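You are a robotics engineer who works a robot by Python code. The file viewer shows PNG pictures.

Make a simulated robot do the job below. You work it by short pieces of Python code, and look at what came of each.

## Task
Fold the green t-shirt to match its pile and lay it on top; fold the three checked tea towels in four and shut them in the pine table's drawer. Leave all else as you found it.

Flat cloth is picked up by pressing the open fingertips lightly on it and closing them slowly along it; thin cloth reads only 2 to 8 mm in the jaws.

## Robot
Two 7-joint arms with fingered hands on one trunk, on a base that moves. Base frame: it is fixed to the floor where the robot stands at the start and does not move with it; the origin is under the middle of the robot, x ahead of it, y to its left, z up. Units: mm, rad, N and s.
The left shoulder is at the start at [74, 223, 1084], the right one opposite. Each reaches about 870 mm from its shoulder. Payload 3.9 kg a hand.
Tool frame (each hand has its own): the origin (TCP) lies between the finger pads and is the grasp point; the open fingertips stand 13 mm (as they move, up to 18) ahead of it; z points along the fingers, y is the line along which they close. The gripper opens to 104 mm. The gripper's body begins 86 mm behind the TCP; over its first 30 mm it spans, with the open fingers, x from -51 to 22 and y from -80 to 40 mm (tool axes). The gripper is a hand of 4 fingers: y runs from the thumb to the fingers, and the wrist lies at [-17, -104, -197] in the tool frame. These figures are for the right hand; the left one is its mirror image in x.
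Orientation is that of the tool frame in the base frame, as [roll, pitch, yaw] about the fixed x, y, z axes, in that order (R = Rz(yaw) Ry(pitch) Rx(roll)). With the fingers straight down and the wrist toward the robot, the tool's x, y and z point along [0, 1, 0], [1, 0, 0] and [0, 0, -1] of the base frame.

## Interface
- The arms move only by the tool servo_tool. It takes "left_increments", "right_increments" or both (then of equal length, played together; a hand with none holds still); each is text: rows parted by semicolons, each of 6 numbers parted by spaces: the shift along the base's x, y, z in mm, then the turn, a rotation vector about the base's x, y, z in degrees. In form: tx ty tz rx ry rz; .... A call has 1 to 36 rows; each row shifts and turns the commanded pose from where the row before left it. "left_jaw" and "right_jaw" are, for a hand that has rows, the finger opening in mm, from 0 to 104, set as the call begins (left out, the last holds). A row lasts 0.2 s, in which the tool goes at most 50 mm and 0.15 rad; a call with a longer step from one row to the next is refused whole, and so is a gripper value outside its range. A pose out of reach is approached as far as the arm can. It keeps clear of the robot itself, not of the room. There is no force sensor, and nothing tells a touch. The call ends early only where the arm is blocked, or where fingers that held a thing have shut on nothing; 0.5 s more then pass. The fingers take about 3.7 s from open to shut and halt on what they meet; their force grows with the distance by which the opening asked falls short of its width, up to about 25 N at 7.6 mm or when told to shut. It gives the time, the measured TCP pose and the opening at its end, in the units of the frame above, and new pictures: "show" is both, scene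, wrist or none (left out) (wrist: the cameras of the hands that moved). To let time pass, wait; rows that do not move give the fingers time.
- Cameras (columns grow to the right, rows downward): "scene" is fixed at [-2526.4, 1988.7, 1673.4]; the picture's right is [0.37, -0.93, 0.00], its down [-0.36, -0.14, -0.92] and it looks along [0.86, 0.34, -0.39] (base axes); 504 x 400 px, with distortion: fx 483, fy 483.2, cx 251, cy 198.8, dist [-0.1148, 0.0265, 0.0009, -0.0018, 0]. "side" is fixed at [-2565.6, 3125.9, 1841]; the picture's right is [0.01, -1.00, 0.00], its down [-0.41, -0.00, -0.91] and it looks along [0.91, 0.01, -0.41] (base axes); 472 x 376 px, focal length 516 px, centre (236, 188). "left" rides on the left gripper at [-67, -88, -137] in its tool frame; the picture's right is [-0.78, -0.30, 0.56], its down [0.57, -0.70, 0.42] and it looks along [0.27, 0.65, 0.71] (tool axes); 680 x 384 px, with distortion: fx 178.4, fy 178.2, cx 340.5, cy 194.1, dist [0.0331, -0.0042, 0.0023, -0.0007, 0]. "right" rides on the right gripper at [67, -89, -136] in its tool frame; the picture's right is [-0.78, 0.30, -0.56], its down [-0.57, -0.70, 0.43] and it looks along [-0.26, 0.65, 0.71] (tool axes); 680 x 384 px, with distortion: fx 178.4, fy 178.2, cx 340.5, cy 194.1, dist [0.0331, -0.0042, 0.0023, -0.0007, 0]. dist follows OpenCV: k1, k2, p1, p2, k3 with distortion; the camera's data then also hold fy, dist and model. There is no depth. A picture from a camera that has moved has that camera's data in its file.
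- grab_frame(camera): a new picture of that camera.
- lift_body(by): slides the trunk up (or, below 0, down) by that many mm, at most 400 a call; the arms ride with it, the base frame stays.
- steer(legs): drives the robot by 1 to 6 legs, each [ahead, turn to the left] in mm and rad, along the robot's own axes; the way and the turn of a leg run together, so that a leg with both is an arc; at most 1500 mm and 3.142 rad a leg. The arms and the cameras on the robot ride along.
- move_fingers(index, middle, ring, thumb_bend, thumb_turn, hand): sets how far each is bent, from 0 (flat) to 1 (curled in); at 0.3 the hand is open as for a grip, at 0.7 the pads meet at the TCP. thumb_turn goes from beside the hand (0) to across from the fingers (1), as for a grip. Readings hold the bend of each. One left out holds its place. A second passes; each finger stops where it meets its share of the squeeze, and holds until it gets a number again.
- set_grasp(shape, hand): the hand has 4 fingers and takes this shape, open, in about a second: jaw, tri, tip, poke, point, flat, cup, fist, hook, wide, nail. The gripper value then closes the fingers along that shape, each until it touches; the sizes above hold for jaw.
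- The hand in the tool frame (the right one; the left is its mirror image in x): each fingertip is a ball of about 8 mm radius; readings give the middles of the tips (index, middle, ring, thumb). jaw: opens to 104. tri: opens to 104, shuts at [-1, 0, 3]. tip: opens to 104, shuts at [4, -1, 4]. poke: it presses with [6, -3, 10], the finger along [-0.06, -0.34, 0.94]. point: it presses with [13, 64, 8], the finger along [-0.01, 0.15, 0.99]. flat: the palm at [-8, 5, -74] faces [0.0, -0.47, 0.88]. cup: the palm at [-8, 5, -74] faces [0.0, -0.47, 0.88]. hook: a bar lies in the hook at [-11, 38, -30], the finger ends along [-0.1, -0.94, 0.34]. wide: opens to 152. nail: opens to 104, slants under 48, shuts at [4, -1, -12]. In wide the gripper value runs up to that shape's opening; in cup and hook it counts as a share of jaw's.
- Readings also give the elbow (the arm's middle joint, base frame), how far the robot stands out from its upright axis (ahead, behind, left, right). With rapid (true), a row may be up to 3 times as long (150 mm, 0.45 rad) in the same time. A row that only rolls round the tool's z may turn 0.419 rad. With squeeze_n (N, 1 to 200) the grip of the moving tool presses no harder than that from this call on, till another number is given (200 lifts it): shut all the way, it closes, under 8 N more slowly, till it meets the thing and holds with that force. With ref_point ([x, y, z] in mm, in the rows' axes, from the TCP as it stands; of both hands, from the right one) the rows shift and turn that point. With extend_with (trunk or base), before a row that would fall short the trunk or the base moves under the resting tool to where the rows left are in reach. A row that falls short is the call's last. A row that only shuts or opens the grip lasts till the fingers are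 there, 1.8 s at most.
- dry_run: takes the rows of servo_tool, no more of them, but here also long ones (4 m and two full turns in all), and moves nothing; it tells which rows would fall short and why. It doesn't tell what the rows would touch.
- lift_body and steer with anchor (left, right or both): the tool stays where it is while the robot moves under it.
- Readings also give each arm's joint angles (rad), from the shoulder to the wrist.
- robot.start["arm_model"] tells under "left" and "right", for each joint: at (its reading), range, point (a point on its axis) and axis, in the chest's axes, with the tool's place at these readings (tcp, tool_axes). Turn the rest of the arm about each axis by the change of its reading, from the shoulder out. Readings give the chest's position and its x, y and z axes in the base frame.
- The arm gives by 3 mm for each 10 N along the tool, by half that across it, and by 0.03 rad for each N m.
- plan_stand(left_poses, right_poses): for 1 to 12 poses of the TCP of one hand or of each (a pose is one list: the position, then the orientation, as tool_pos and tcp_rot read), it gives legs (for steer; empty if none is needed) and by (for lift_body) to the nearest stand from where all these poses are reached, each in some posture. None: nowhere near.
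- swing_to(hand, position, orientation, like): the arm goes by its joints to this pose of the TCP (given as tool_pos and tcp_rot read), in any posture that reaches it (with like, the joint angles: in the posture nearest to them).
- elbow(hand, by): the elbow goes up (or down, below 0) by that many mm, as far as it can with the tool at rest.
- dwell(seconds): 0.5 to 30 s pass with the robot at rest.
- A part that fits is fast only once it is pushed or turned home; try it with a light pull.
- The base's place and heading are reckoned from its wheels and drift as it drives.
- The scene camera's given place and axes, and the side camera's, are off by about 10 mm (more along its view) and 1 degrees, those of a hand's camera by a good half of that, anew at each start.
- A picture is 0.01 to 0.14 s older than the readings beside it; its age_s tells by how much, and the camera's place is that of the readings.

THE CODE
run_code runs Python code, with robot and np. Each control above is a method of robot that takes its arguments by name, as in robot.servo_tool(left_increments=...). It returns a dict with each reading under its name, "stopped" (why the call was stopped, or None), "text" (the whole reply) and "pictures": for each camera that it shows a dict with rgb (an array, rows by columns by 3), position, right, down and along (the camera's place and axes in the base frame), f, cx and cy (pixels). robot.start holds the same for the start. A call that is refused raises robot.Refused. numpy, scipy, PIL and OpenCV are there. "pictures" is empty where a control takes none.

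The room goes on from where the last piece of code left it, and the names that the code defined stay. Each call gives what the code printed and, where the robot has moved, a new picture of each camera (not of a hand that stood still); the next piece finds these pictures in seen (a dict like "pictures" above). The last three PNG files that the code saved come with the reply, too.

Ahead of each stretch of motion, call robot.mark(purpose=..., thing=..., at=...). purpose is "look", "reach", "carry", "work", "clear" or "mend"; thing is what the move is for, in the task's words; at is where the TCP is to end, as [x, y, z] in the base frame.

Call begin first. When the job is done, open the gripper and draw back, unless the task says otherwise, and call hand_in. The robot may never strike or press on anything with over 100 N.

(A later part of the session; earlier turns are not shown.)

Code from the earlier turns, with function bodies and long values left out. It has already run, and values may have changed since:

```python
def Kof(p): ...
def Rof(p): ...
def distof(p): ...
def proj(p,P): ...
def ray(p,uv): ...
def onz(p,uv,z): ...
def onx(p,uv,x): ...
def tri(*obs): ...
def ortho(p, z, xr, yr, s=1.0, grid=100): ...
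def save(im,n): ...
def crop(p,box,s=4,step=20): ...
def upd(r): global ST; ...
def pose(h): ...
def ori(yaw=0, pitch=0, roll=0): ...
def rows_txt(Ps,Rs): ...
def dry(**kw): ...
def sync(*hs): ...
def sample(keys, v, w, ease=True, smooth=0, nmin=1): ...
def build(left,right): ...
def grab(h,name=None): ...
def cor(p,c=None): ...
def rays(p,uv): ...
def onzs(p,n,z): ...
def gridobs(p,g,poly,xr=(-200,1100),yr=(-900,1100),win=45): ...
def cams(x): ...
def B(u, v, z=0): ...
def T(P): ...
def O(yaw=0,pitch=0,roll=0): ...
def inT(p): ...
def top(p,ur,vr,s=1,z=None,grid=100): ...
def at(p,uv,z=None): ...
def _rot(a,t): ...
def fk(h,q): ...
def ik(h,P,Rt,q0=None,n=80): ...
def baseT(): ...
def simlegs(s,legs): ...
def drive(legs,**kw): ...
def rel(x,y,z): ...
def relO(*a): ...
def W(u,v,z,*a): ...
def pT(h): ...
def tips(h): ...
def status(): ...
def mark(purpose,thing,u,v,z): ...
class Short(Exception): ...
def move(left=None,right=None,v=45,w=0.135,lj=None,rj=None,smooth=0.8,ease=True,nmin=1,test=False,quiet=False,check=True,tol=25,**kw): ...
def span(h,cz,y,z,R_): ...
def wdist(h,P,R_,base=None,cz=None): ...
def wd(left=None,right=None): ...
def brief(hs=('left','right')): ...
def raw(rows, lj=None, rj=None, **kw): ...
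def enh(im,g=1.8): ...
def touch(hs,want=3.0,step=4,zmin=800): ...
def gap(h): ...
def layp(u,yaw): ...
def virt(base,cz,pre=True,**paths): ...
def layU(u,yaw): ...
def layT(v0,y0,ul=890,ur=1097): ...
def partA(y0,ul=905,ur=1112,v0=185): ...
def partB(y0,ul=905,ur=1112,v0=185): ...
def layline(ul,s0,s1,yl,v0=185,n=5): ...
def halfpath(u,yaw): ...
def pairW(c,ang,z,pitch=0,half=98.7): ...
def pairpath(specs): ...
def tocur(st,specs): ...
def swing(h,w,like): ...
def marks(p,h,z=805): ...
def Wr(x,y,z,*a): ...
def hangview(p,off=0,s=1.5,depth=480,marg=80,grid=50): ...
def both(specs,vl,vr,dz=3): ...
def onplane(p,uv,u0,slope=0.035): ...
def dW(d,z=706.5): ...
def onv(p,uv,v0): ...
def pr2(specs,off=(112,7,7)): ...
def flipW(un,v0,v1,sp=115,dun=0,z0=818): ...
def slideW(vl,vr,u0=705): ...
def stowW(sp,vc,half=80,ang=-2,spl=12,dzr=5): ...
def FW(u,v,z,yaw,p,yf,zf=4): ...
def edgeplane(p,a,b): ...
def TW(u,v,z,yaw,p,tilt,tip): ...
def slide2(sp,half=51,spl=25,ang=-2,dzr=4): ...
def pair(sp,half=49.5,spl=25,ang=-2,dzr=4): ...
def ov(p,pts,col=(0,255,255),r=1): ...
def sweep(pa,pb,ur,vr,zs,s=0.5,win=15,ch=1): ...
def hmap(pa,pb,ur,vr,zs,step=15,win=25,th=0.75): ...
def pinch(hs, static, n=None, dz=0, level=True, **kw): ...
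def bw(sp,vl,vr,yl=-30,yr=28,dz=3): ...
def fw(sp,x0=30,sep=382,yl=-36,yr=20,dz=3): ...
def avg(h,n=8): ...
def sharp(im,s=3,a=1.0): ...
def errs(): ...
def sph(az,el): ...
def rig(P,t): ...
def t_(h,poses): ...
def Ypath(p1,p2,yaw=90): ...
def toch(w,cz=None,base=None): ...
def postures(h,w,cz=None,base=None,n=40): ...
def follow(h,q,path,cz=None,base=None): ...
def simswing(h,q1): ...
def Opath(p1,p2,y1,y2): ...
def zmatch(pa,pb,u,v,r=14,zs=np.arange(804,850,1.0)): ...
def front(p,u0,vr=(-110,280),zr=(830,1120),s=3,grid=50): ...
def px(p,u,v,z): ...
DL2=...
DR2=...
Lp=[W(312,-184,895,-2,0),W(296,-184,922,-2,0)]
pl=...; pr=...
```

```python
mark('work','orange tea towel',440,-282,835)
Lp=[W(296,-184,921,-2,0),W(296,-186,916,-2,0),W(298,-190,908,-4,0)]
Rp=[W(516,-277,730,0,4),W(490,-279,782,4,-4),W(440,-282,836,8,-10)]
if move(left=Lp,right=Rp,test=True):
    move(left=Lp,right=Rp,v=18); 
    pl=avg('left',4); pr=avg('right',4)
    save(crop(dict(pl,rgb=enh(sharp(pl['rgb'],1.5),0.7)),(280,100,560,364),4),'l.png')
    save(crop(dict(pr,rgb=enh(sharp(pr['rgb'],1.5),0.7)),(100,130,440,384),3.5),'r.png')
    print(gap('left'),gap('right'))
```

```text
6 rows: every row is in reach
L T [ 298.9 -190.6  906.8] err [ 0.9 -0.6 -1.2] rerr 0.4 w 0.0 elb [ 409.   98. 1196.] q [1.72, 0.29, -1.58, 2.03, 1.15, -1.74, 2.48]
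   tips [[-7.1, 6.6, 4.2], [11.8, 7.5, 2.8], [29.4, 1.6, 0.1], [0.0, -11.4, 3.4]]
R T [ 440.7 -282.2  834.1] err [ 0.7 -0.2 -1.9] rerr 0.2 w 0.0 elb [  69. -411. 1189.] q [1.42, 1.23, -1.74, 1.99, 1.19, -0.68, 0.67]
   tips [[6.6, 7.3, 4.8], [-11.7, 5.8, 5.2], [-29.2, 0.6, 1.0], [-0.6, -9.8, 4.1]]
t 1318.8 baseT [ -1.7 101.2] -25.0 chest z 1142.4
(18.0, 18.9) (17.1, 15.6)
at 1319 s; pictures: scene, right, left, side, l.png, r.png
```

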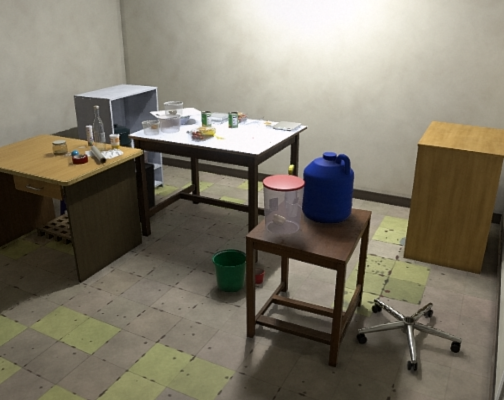

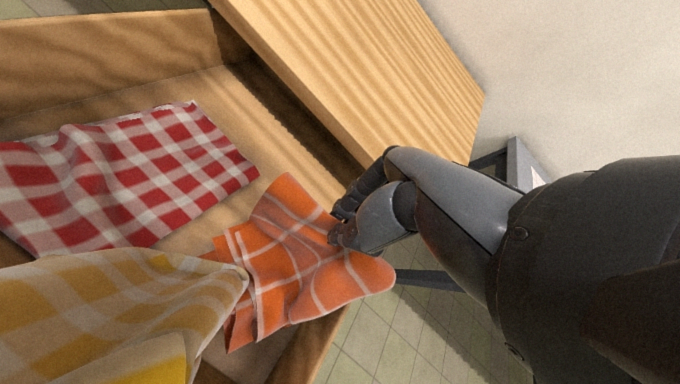

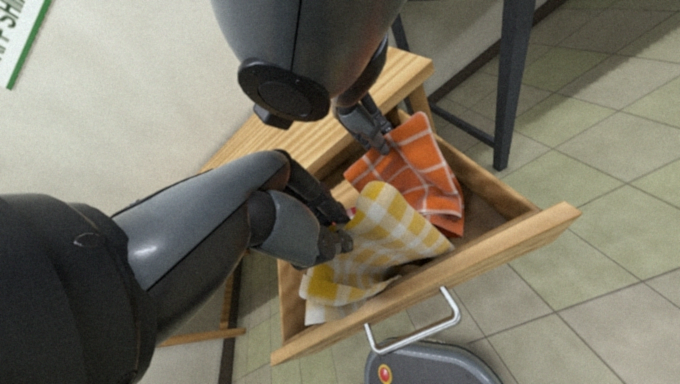

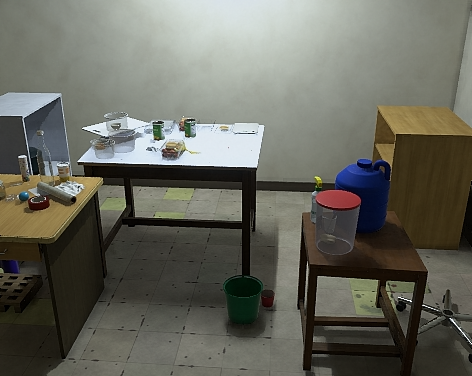

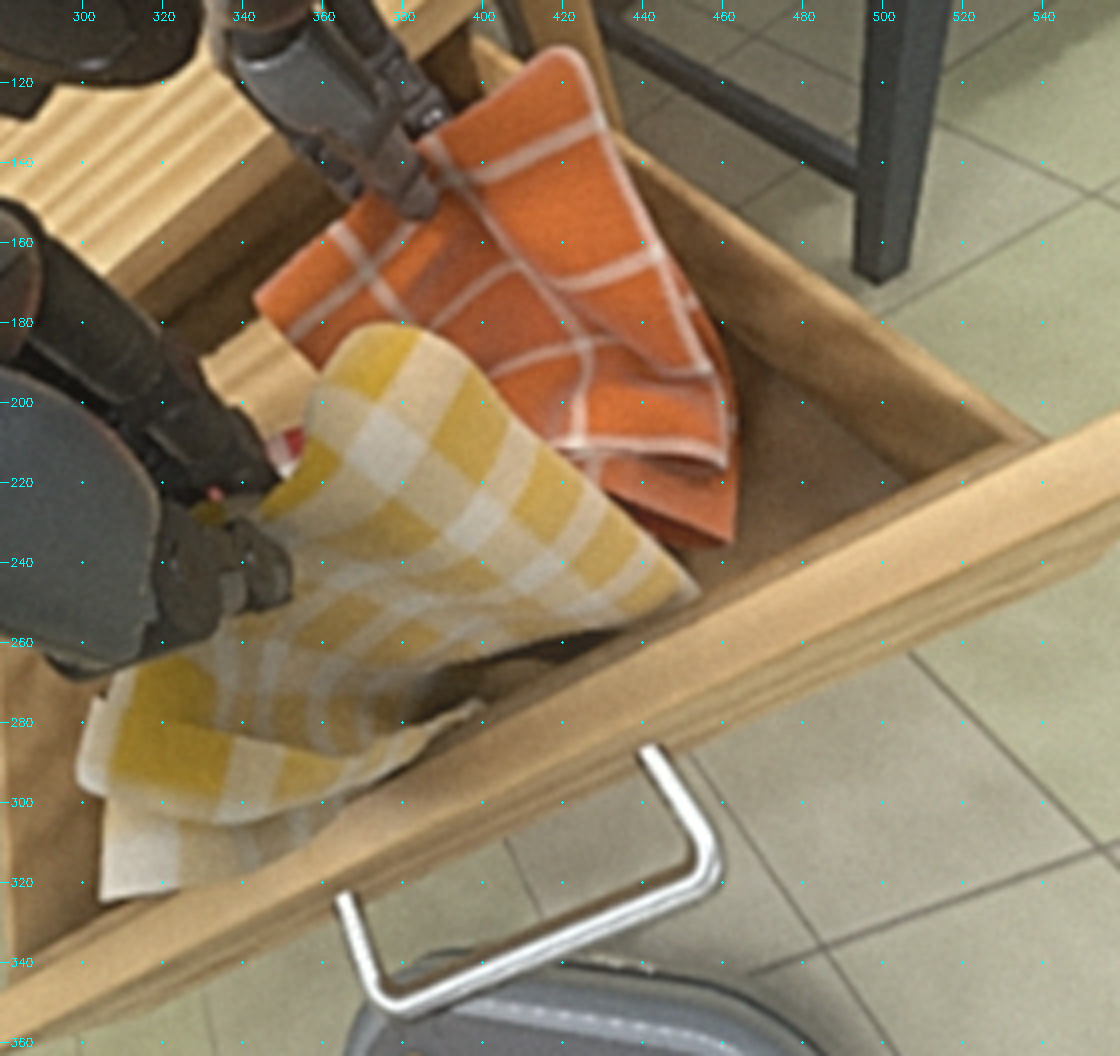

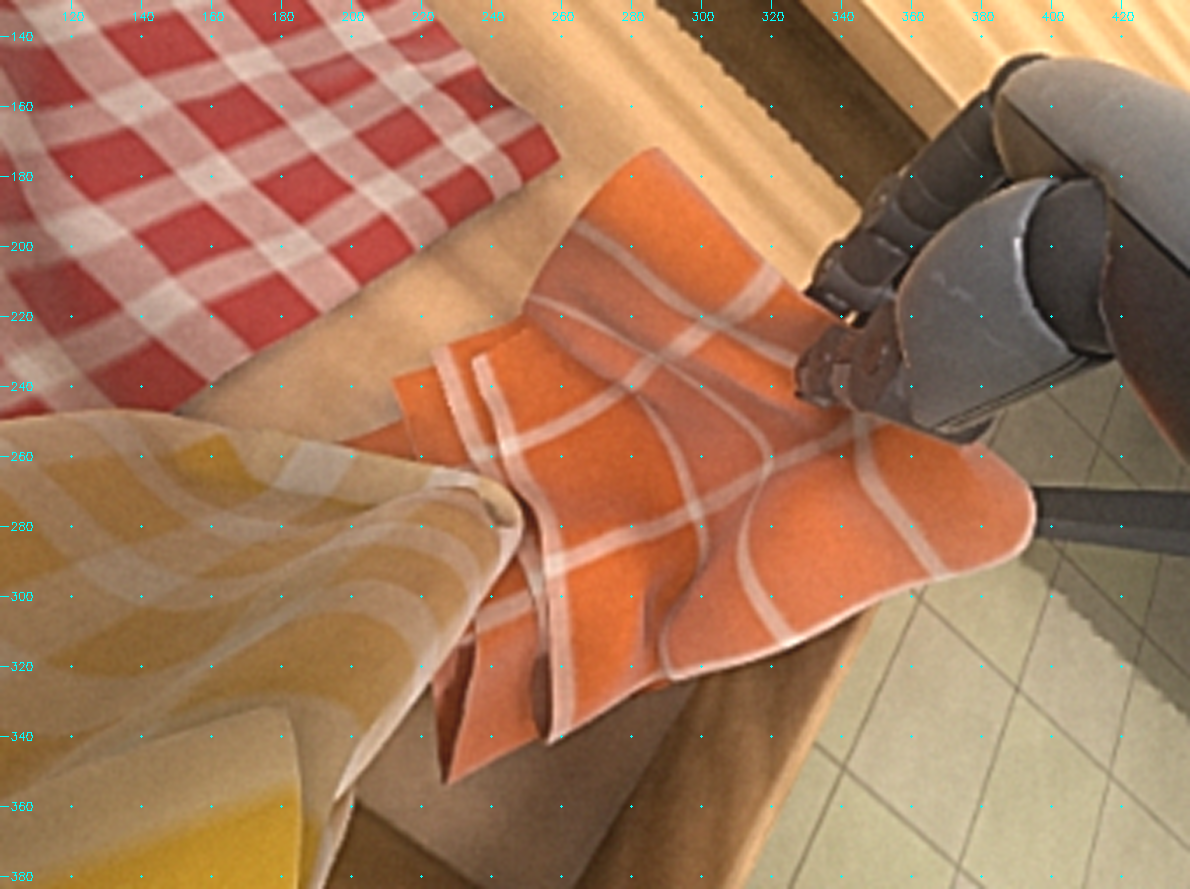

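```python
for n,a in [('L1 hem corner',(237,231)),('L2',(225,230)),('L3',(212,238)),('top R',(257,342)),('bot R',(227,353)),('link',(240,268)),('L4?',(195,257))]:
    print(n,at(pr,a,672).round(),at(pr,a,690).round())
for n,a,b in [('top R',(461,215),(257,342)),('bot R',(463,235),(227,353)),('top stripe',(423,210),(256,293))]:
    X,e=tri((inT(pl),a),(inT(pr),b)); print(n,X.round(),e.round(1))
```

```text
L1 hem corner [ 403. -205.  672.] [ 401. -207.  690.]
L2 [ 395. -193.  672.] [ 393. -195.  690.]
L3 [ 378. -189.  672.] [ 377. -191.  690.]
top R [ 315. -326.  672.] [ 318. -320.  690.]
bot R [ 293. -301.  672.] [ 297. -297.  690.]
link [ 368. -245.  672.] [ 368. -244.  690.]
L4? [ 351. -192.  672.] [ 352. -194.  690.]
top R [ 320. -315.  702.] [1.2 1.2]
bot R [ 296. -297.  688.] [0.9 0.9]
top stripe [ 357. -275.  715.] [1.6 1.6]
at 1319 s; pictures: none, as the robot has not moved
```

```python
mark('carry','orange tea towel',548,-279,699)
Lp=[W(299,-190,906,-4,0),W(302,-188,902,-4,0),W(306,-184,898,-2,0),W(310,-180,896,0,0)]
Rp=[W(478,-284,780,2,-4),W(508,-284,738,-4,6),W(532,-282,710,-9,16),W(548,-280,699,-10,22)]
if move(left=Lp,right=Rp,test=True):
    move(left=Lp,right=Rp,v=16); 
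    pl=avg('left',4); pr=avg('right',4)
    save(top(pr,(340,640),(-420,-100),3,z=678,grid=20),'t2.png')
    print(gap('left'),gap('right'))
```

```text
7 rows: every row is in reach
L T [ 311.1 -180.6  895.3] err [ 1.1 -0.6 -0.7] rerr 0.2 w 0.0 elb [ 413.  105. 1188.] q [1.7, 0.3, -1.6, 2.03, 1.15, -1.75, 2.52]
   tips [[-7.1, 6.6, 4.2], [11.8, 7.5, 2.8], [29.4, 1.6, 0.1], [0.0, -11.4, 3.4]]
R T [ 549.  -280.1  697.2] err [ 1.  -0.1 -1.8] rerr 0.2 w 0.0 elb [  65. -345.  965.] q [0.63, 0.72, -1.22, 1.35, -0.35, -0.47, 1.61]
   tips [[6.6, 7.3, 4.8], [-11.5, 5.6, 6.8], [-29.8, 2.1, 1.2], [-1.5, -10.1, 2.8]]
t 1322.1 baseT [ -1.7 101.2] -25.0 chest z 1140.8
(18.0, 18.9) (17.4, 15.7)
at 1322 s; pictures: scene, right, left, side, t2.png
```

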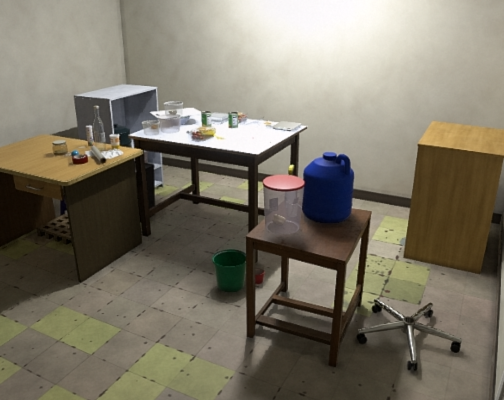

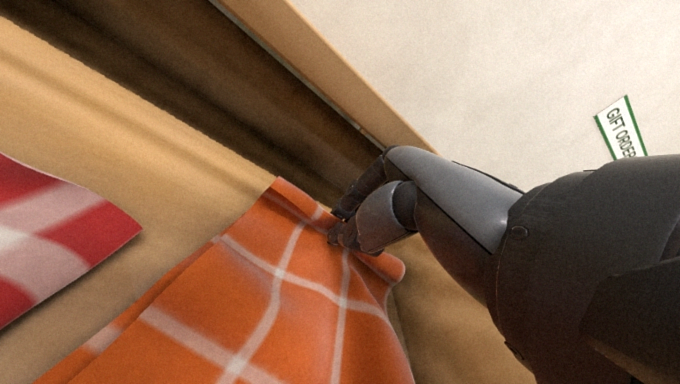

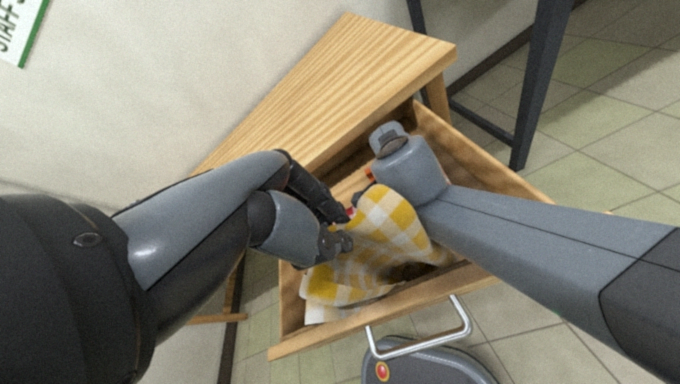

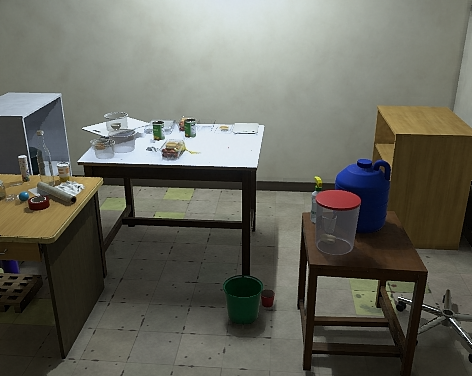

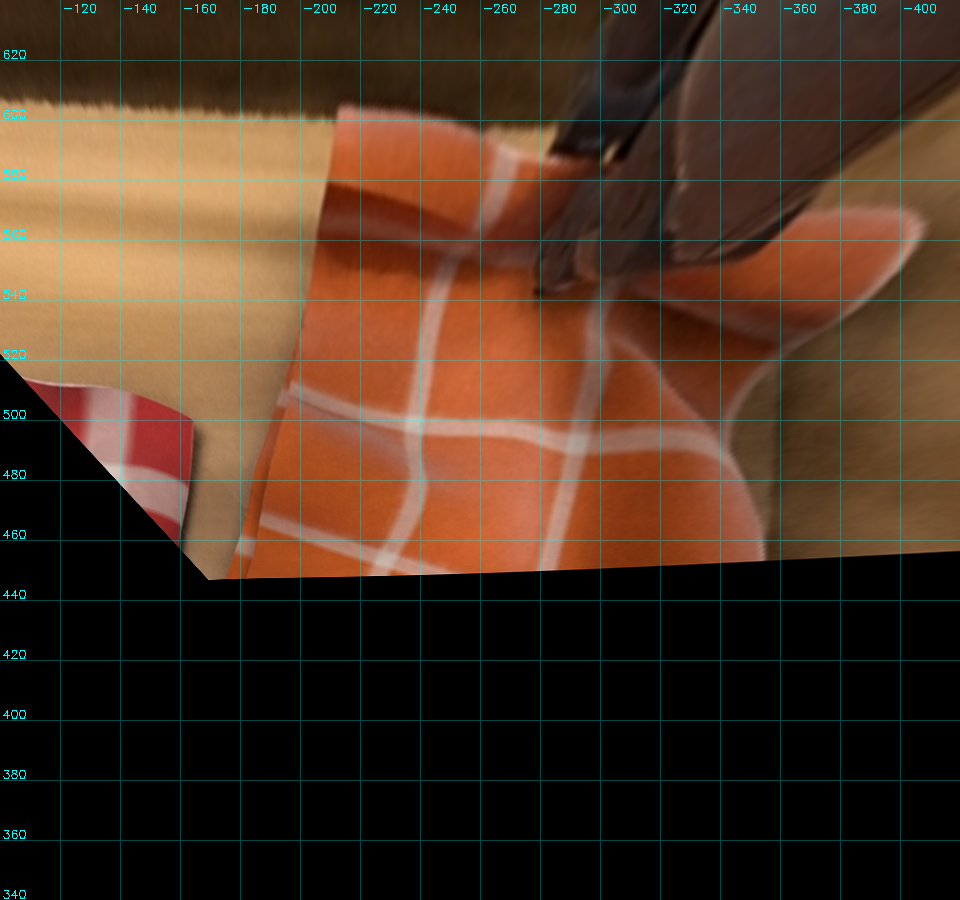

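```python
mark('clear','orange tea towel',500,-275,790)
raw({'right':[(0,0,0.8)]*6},rj=28)
status()
pr=avg('right',4)
save(crop(dict(pr,rgb=enh(sharp(pr['rgb'],1.5),0.65)),(200,120,460,340),4),'r.png')
```

```text
L T [ 310.7 -180.1  895.3] err [ 0.7 -0.1 -0.7] rerr 0.2 w 0.0 elb [ 413.  105. 1188.] q [1.7, 0.31, -1.6, 2.03, 1.15, -1.75, 2.52]
   tips [[-7.1, 6.6, 4.2], [11.8, 7.5, 2.8], [29.4, 1.6, 0.1], [0.0, -11.4, 3.4]]
R T [ 549.2 -280.1  702.7] err [ 1.2 -0.1 -1.1] rerr 0.2 w 28.7 elb [  65. -347.  968.] q [0.64, 0.74, -1.22, 1.37, -0.34, -0.48, 1.6]
   tips [[9.0, 22.9, 4.0], [-11.2, 23.2, 3.7], [-31.2, 22.0, 0.2], [-0.2, -22.5, 2.8]]
t 1324.4 baseT [ -1.7 101.2] -25.0 chest z 1140.8
at 1324 s; pictures: scene, right, side, r.png
```

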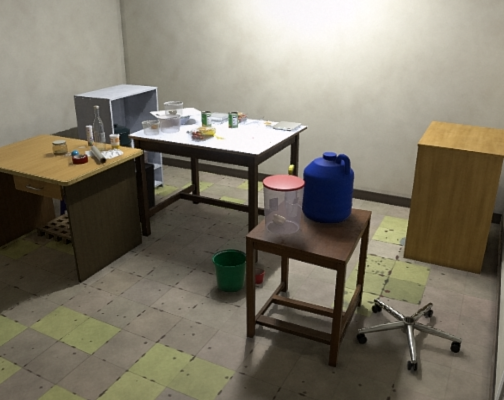

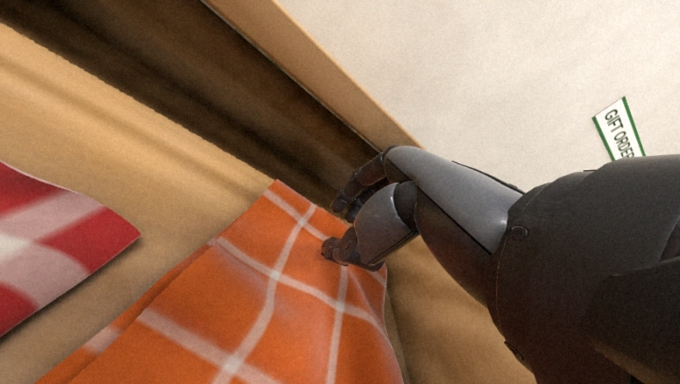

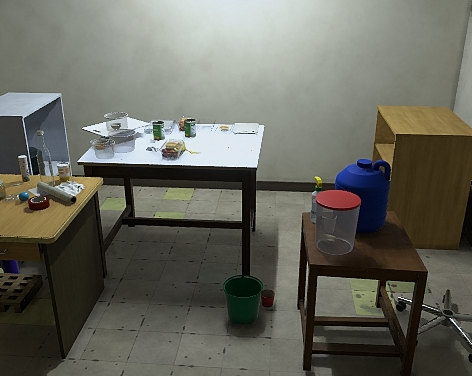

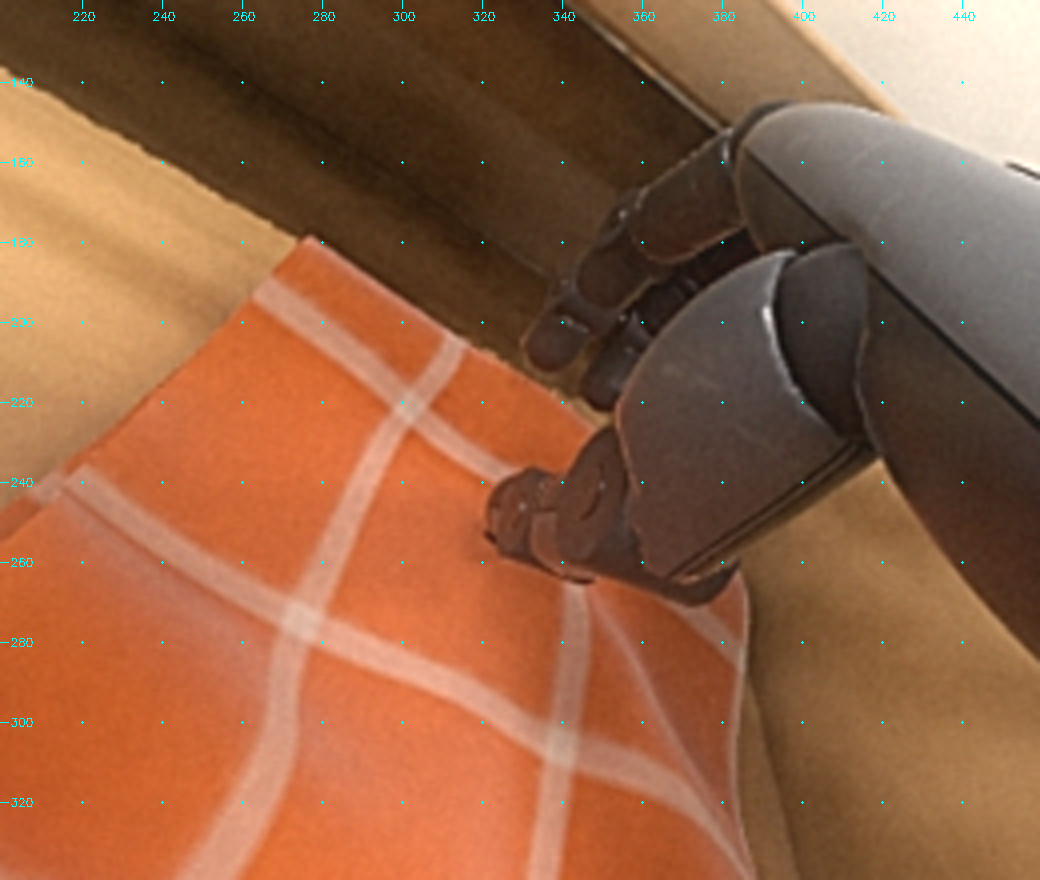

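```python
Rp=[W(533,-282,722,-6,18),W(505,-295,770,4,6),W(470,-330,840,25,-10)]
if move(right=Rp,test=True):
    move(right=Rp,v=25); 
    pl=avg('left',4); pr=avg('right',4)
    save(top(pr,(260,640),(-420,-60),2.8,z=678,grid=20),'t2.png')
    save(crop(dict(pl,rgb=enh(sharp(pl['rgb'],1.5),0.7)),(280,100,560,364),4),'l.png')
```

```text
8 rows: every row is in reach
L T [ 310.9 -179.9  895.3] err [ 0.9  0.1 -0.7] rerr 0.1 w 0.0 elb [ 413.  105. 1188.] q [1.7, 0.31, -1.6, 2.04, 1.15, -1.75, 2.52]
   tips [[-7.1, 6.6, 4.2], [11.8, 7.5, 2.8], [29.4, 1.6, 0.1], [0.0, -11.4, 3.4]]
R T [ 470.9 -329.8  838.9] err [ 0.9  0.2 -1.1] rerr 0.2 w 28.4 elb [ 120. -377. 1242.] q [1.75, 1.06, -2.07, 1.68, 2.02, -0.5, -0.2]
   tips [[9.0, 22.9, 4.0], [-11.2, 23.2, 3.7], [-31.2, 22.0, 0.2], [-0.2, -22.5, 2.8]]
t 1326.7 baseT [ -1.7 101.2] -25.0 chest z 1140.2
at 1327 s; pictures: scene, right, side, t2.png, l.png
```

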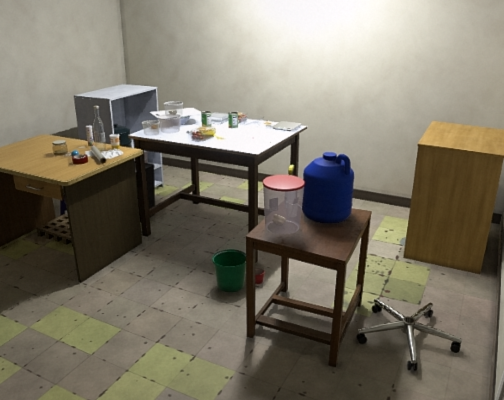

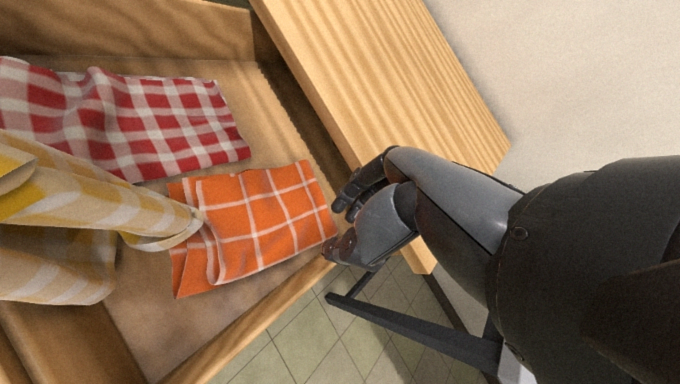

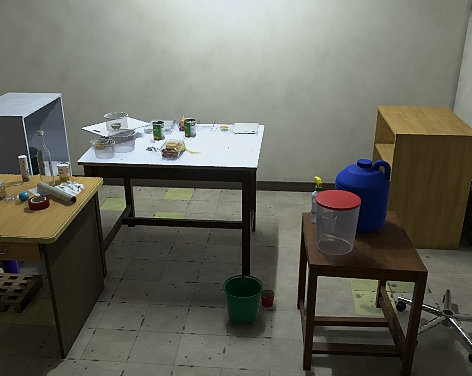

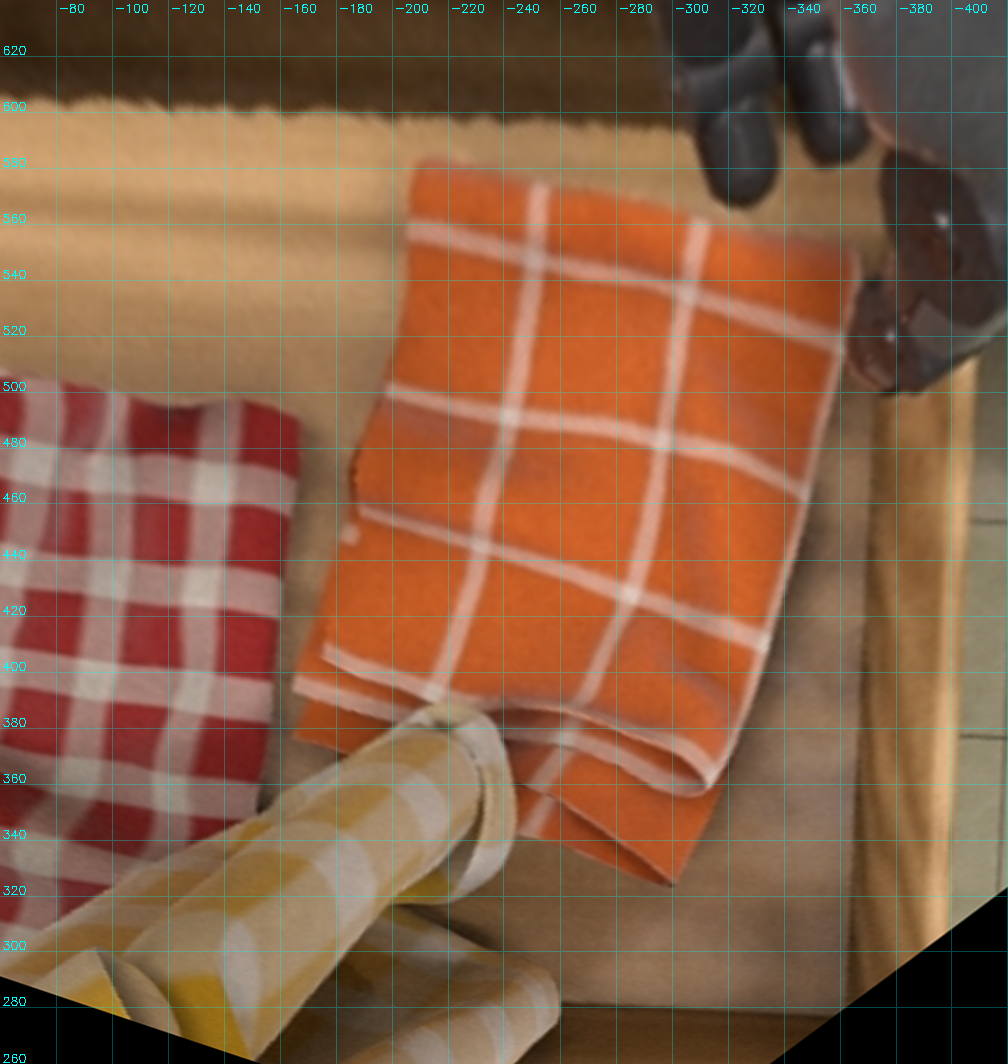

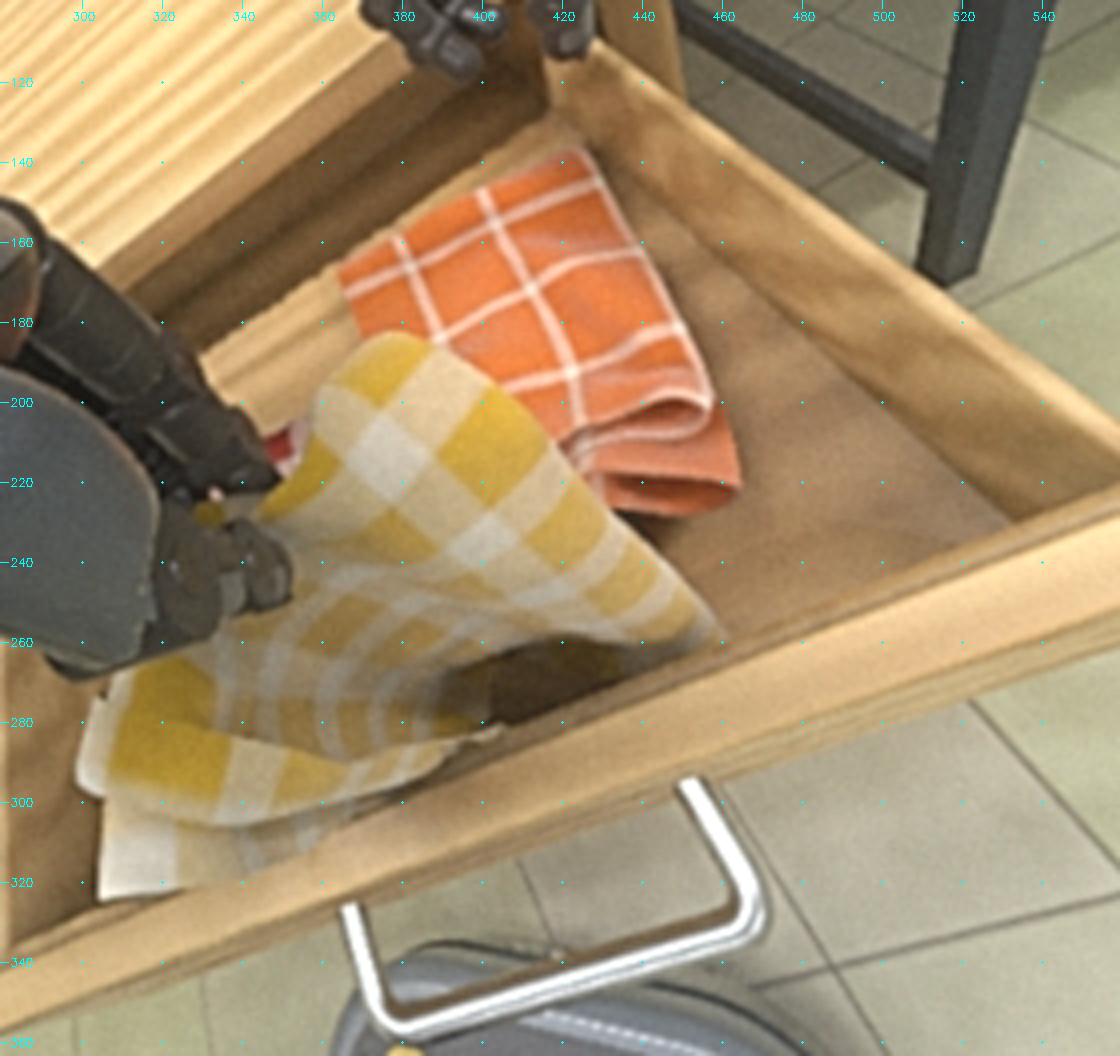

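```python
mark('carry','yellow tea towel',535,-128,700)
Lp=[W(318,-172,872,4,-2),W(355,-160,838,8,-4),W(415,-148,790,10,-4)]
Lp2=[W(480,-137,740,10,2),W(518,-131,712,10,10),W(535,-128,700,10,14)]
Rp=[W(468,-345,848,32,-8),W(462,-360,856,42,-6),W(455,-375,862,50,-5)]
if move(left=Lp+Lp2,right=Rp+[Rp[-1]]*3,test=True):
    move(left=Lp,right=Rp,v=18); 
    pl=avg('left',4); pr=avg('right',4)
    save(crop(dict(pr,rgb=enh(sharp(pr['rgb'],1.5),0.7)),(40,40,400,340),3.3),'r.png')
    save(crop(dict(pl,rgb=enh(sharp(pl['rgb'],1.5),0.7)),(260,100,580,384),3.5),'l.png')
```

```text
9 rows: every row is in reach
L T [ 415.9 -148.5  789.2] err [ 0.9 -0.5 -0.8] rerr 0.3 w 0.0 elb [ 437.  151. 1139.] q [1.51, 0.43, -1.79, 1.86, 1.0, -1.52, 2.49]
   tips [[-7.1, 6.6, 4.2], [11.8, 7.5, 2.8], [29.4, 1.6, 0.1], [0.0, -11.4, 3.4]]
R T [ 455.8 -375.1  860.9] err [ 0.8 -0.1 -1.1] rerr 0.3 w 28.4 elb [  92. -400. 1201.] q [1.5, 1.16, -1.69, 1.46, 2.31, -0.88, -1.03]
   tips [[9.0, 22.9, 4.0], [-11.2, 23.2, 3.7], [-31.2, 22.0, 0.2], [-0.2, -22.5, 2.8]]
t 1329.5 baseT [ -1.7 101.2] -25.0 chest z 1140.6
at 1330 s; pictures: scene, right, left, side, r.png, l.png
```

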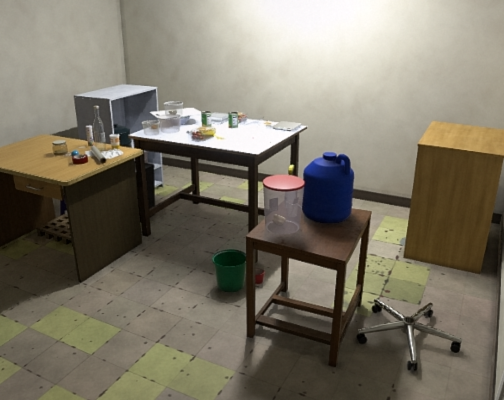

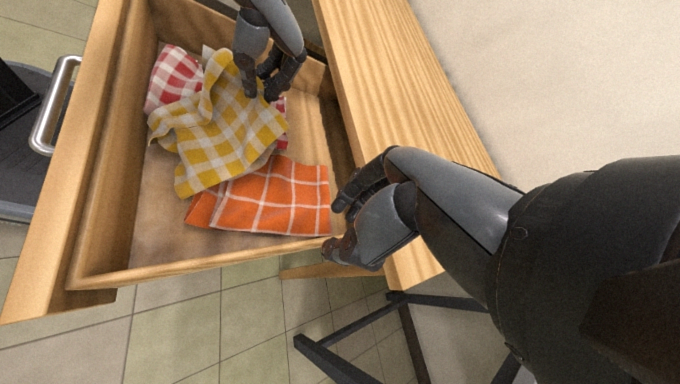

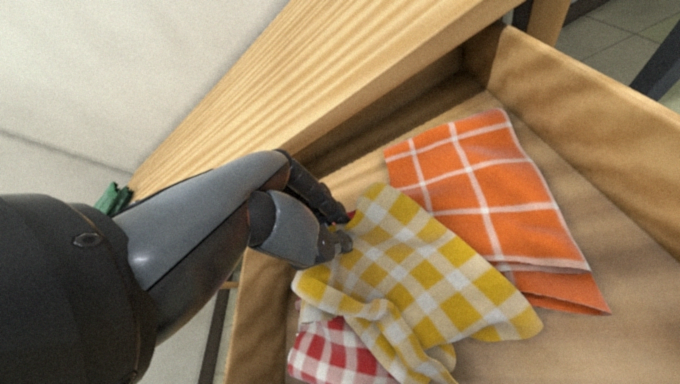

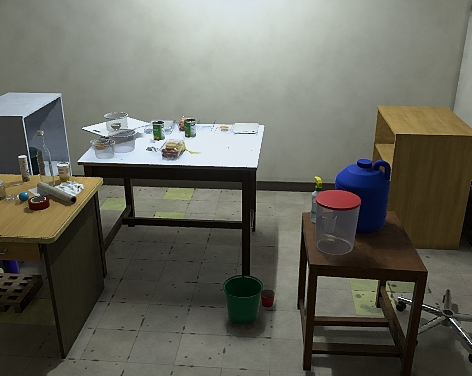

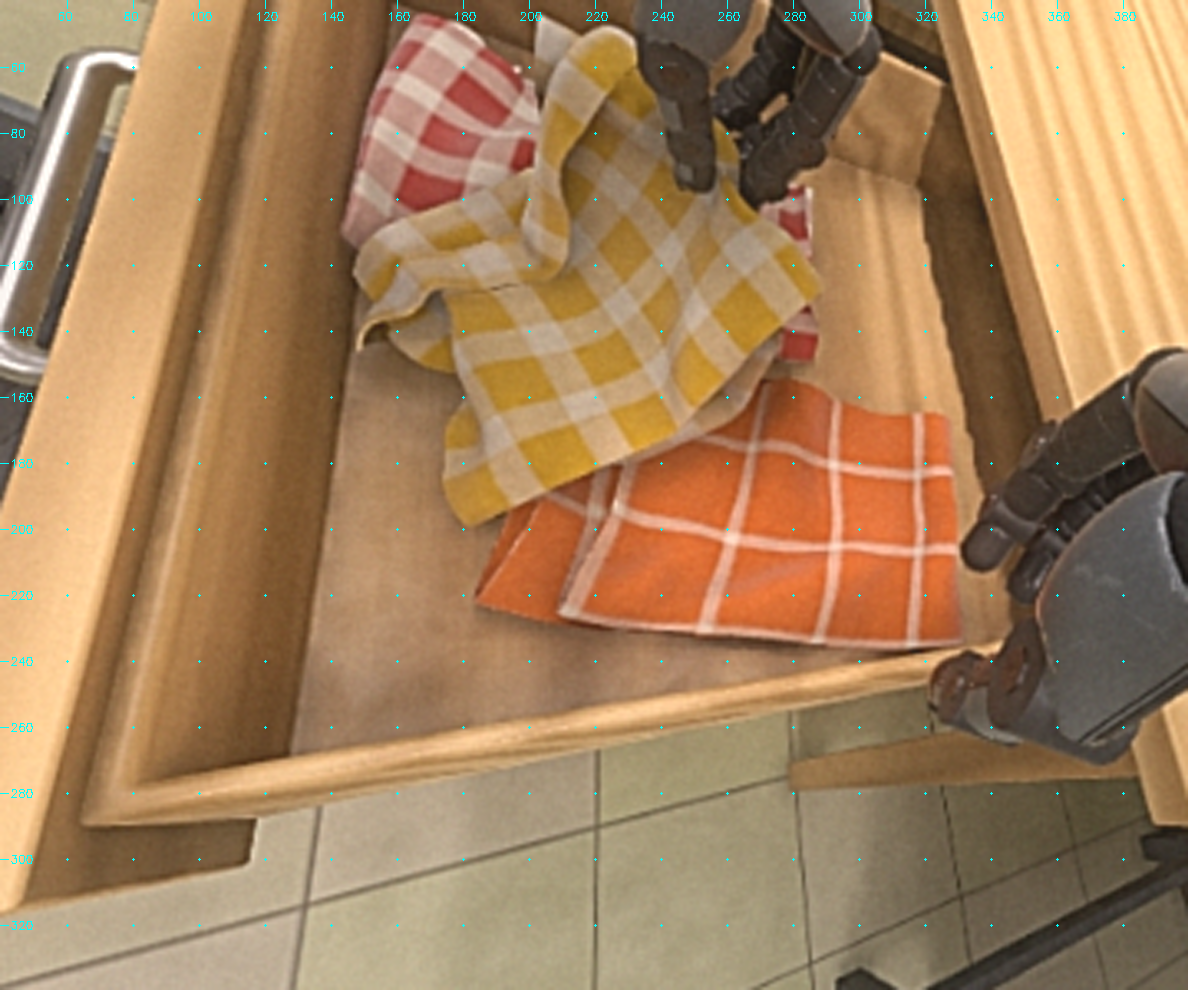

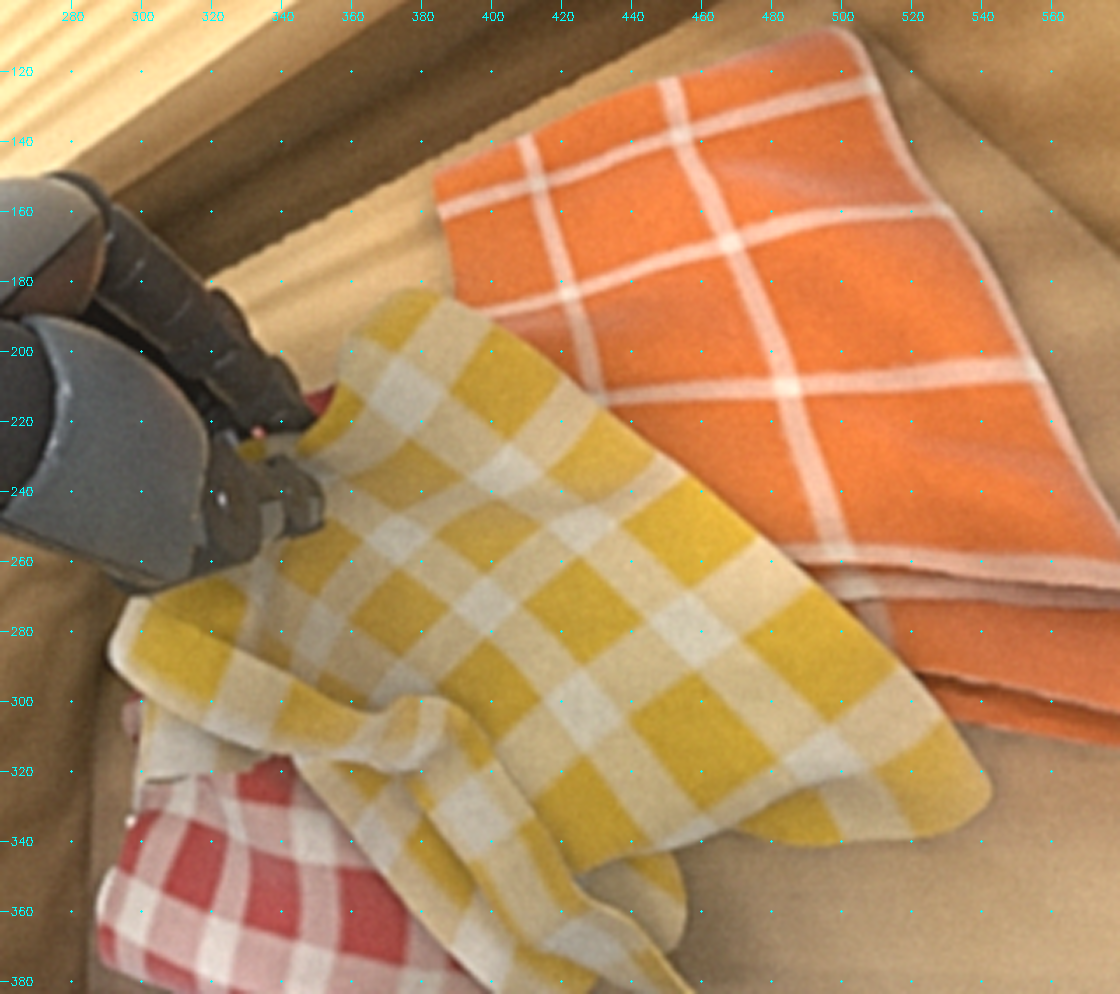

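```python
mark('mend','yellow tea towel',362,-138,900)
Lp=[W(392,-145,835,0,-4),W(372,-141,875,-15,-4),W(362,-138,902,-25,-4)]
if move(left=Lp,test=True):
    move(left=Lp,v=18); upd(robot.dwell(seconds=0.5))
    pl=avg('left',3); pr=avg('right',3)
    save(crop(dict(pr,rgb=enh(sharp(pr['rgb'],1.5),0.7)),(60,0,400,270),3.5),'r.png')
    save(crop(dict(pl,rgb=enh(sharp(pl['rgb'],1.5),0.7)),(260,100,580,384),3.5),'l.png')
```

```text
7 rows: every row is in reach
L T [ 362.8 -138.   901.2] err [ 0.8 -0.  -0.8] rerr 0.2 w 0.0 elb [ 448.  207. 1219.] q [1.7, 0.7, -1.71, 2.26, 0.97, -1.37, 2.06]
   tips [[-7.1, 6.6, 4.2], [11.8, 7.5, 2.8], [29.4, 1.6, 0.1], [-1.2, -10.9, 3.4]]
R T [ 456.  -375.1  860.8] err [ 1.  -0.1 -1.2] rerr 0.3 w 28.4 elb [  92. -400. 1201.] q [1.5, 1.16, -1.69, 1.46, 2.31, -0.88, -1.03]
   tips [[9.0, 22.9, 4.0], [-11.2, 23.2, 3.7], [-31.2, 22.0, 0.2], [-0.2, -22.5, 2.8]]
t 1331.8 baseT [ -1.7 101.2] -25.0 chest z 1140.8
at 1332 s; pictures: scene, left, side, r.png, l.png
```

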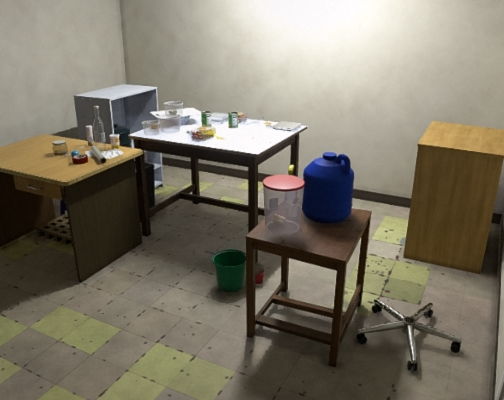

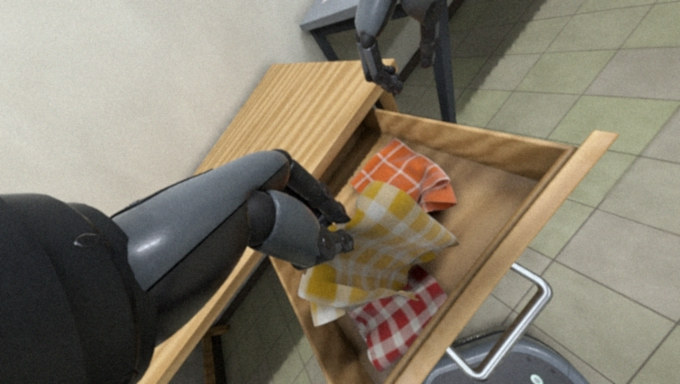

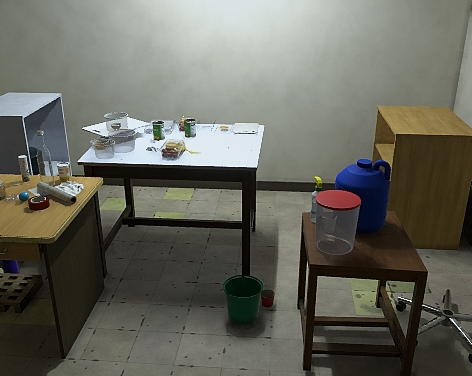

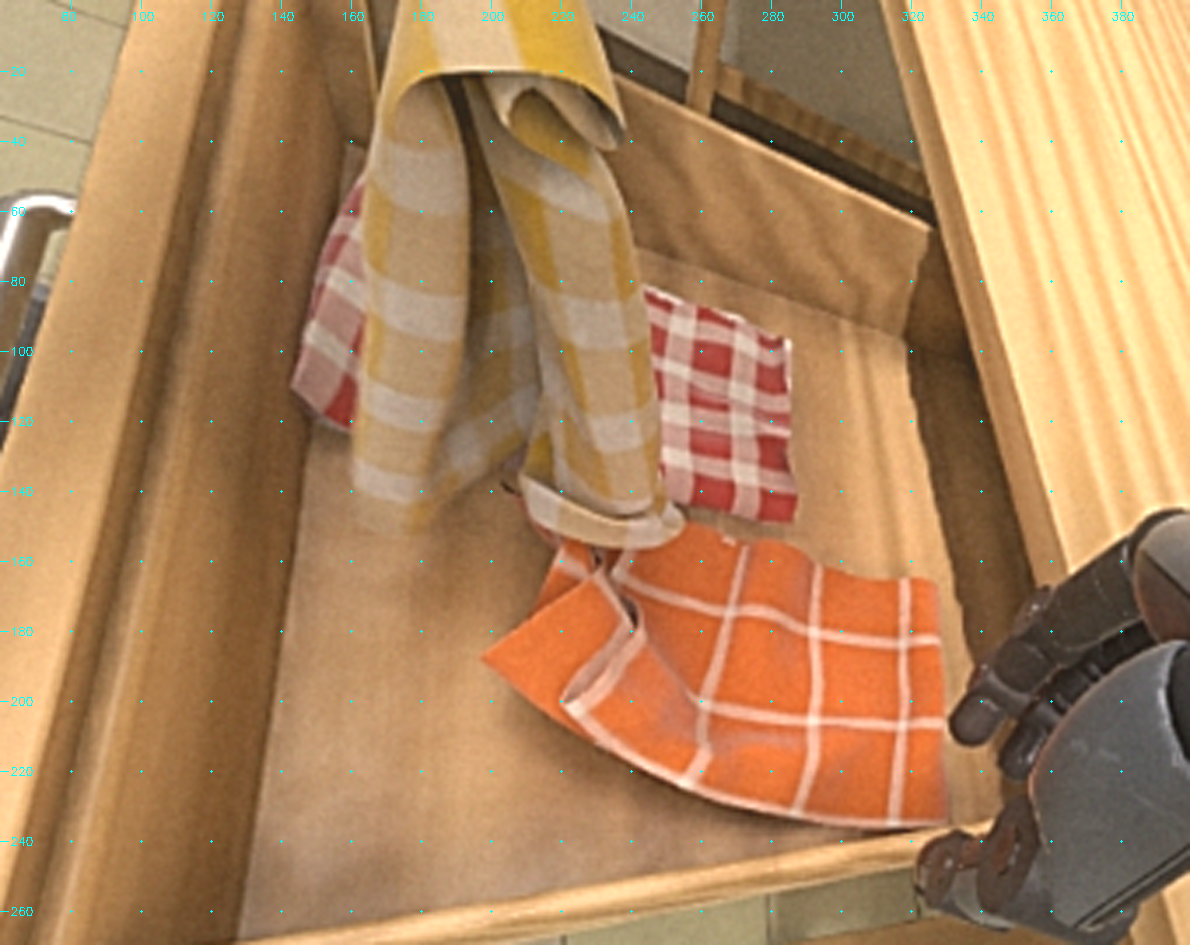

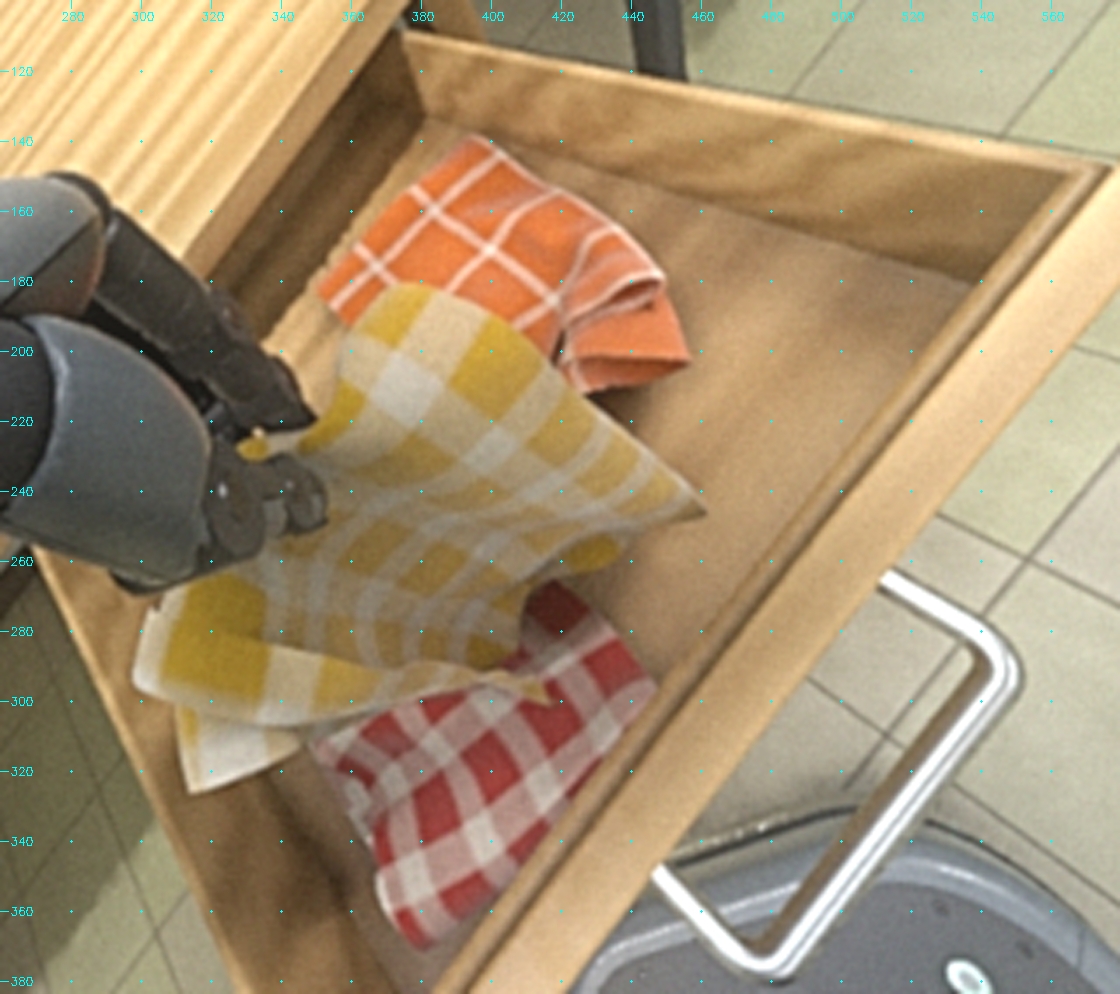

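```python
status()
brief()
pl=avg('left',4); pr=avg('right',4)
save(enh(sharp(pr)) if False else crop(pr,(0,0,680,384),2),'r.png')
save(crop(pl,(0,0,680,384),2),'l.png')
```

```text
L T [ 362.7 -138.4  901.7] err [ 0.7 -0.4 -0.3] rerr 0.2 w 0.0 elb [ 448.  207. 1220.] q [1.7, 0.7, -1.7, 2.26, 0.97, -1.37, 2.06]
   tips [[-7.1, 6.6, 4.2], [11.8, 7.5, 2.8], [29.4, 1.6, 0.1], [-1.2, -10.9, 3.4]]
R T [ 455.9 -375.   860.8] err [ 0.9  0.  -1.2] rerr 0.3 w 28.4 elb [  92. -400. 1201.] q [1.5, 1.16, -1.69, 1.46, 2.31, -0.88, -1.03]
   tips [[9.0, 22.9, 4.0], [-11.2, 23.2, 3.7], [-31.2, 22.0, 0.2], [-0.2, -22.5, 2.8]]
t 1332.3 baseT [ -1.7 101.2] -25.0 chest z 1140.8
L cmd z 902.0 err [ 0.7 -0.4 -0.3] rot [0.2 0.1 0. ] w 0.0 tips [[-7.1, 6.6, 4.2], [11.8, 7.5, 2.8], [29.4, 1.6, 0.1], [-1.2, -10.9, 3.4]] [0.68, 0.7, 0.71, 0.7, 1.0]
R cmd z 862.0 err [ 0.9  0.  -1.2] rot [ 0.2  0.1 -0.2] w 28.4 tips [[9.0, 22.9, 4.0], [-11.2, 23.2, 3.7], [-31.2, 22.0, 0.2], [-0.2, -22.5, 2.8]] [0.59, 0.59, 0.59, 0.59, 1.0]
at 1335 s; pictures: r.png, l.png
```

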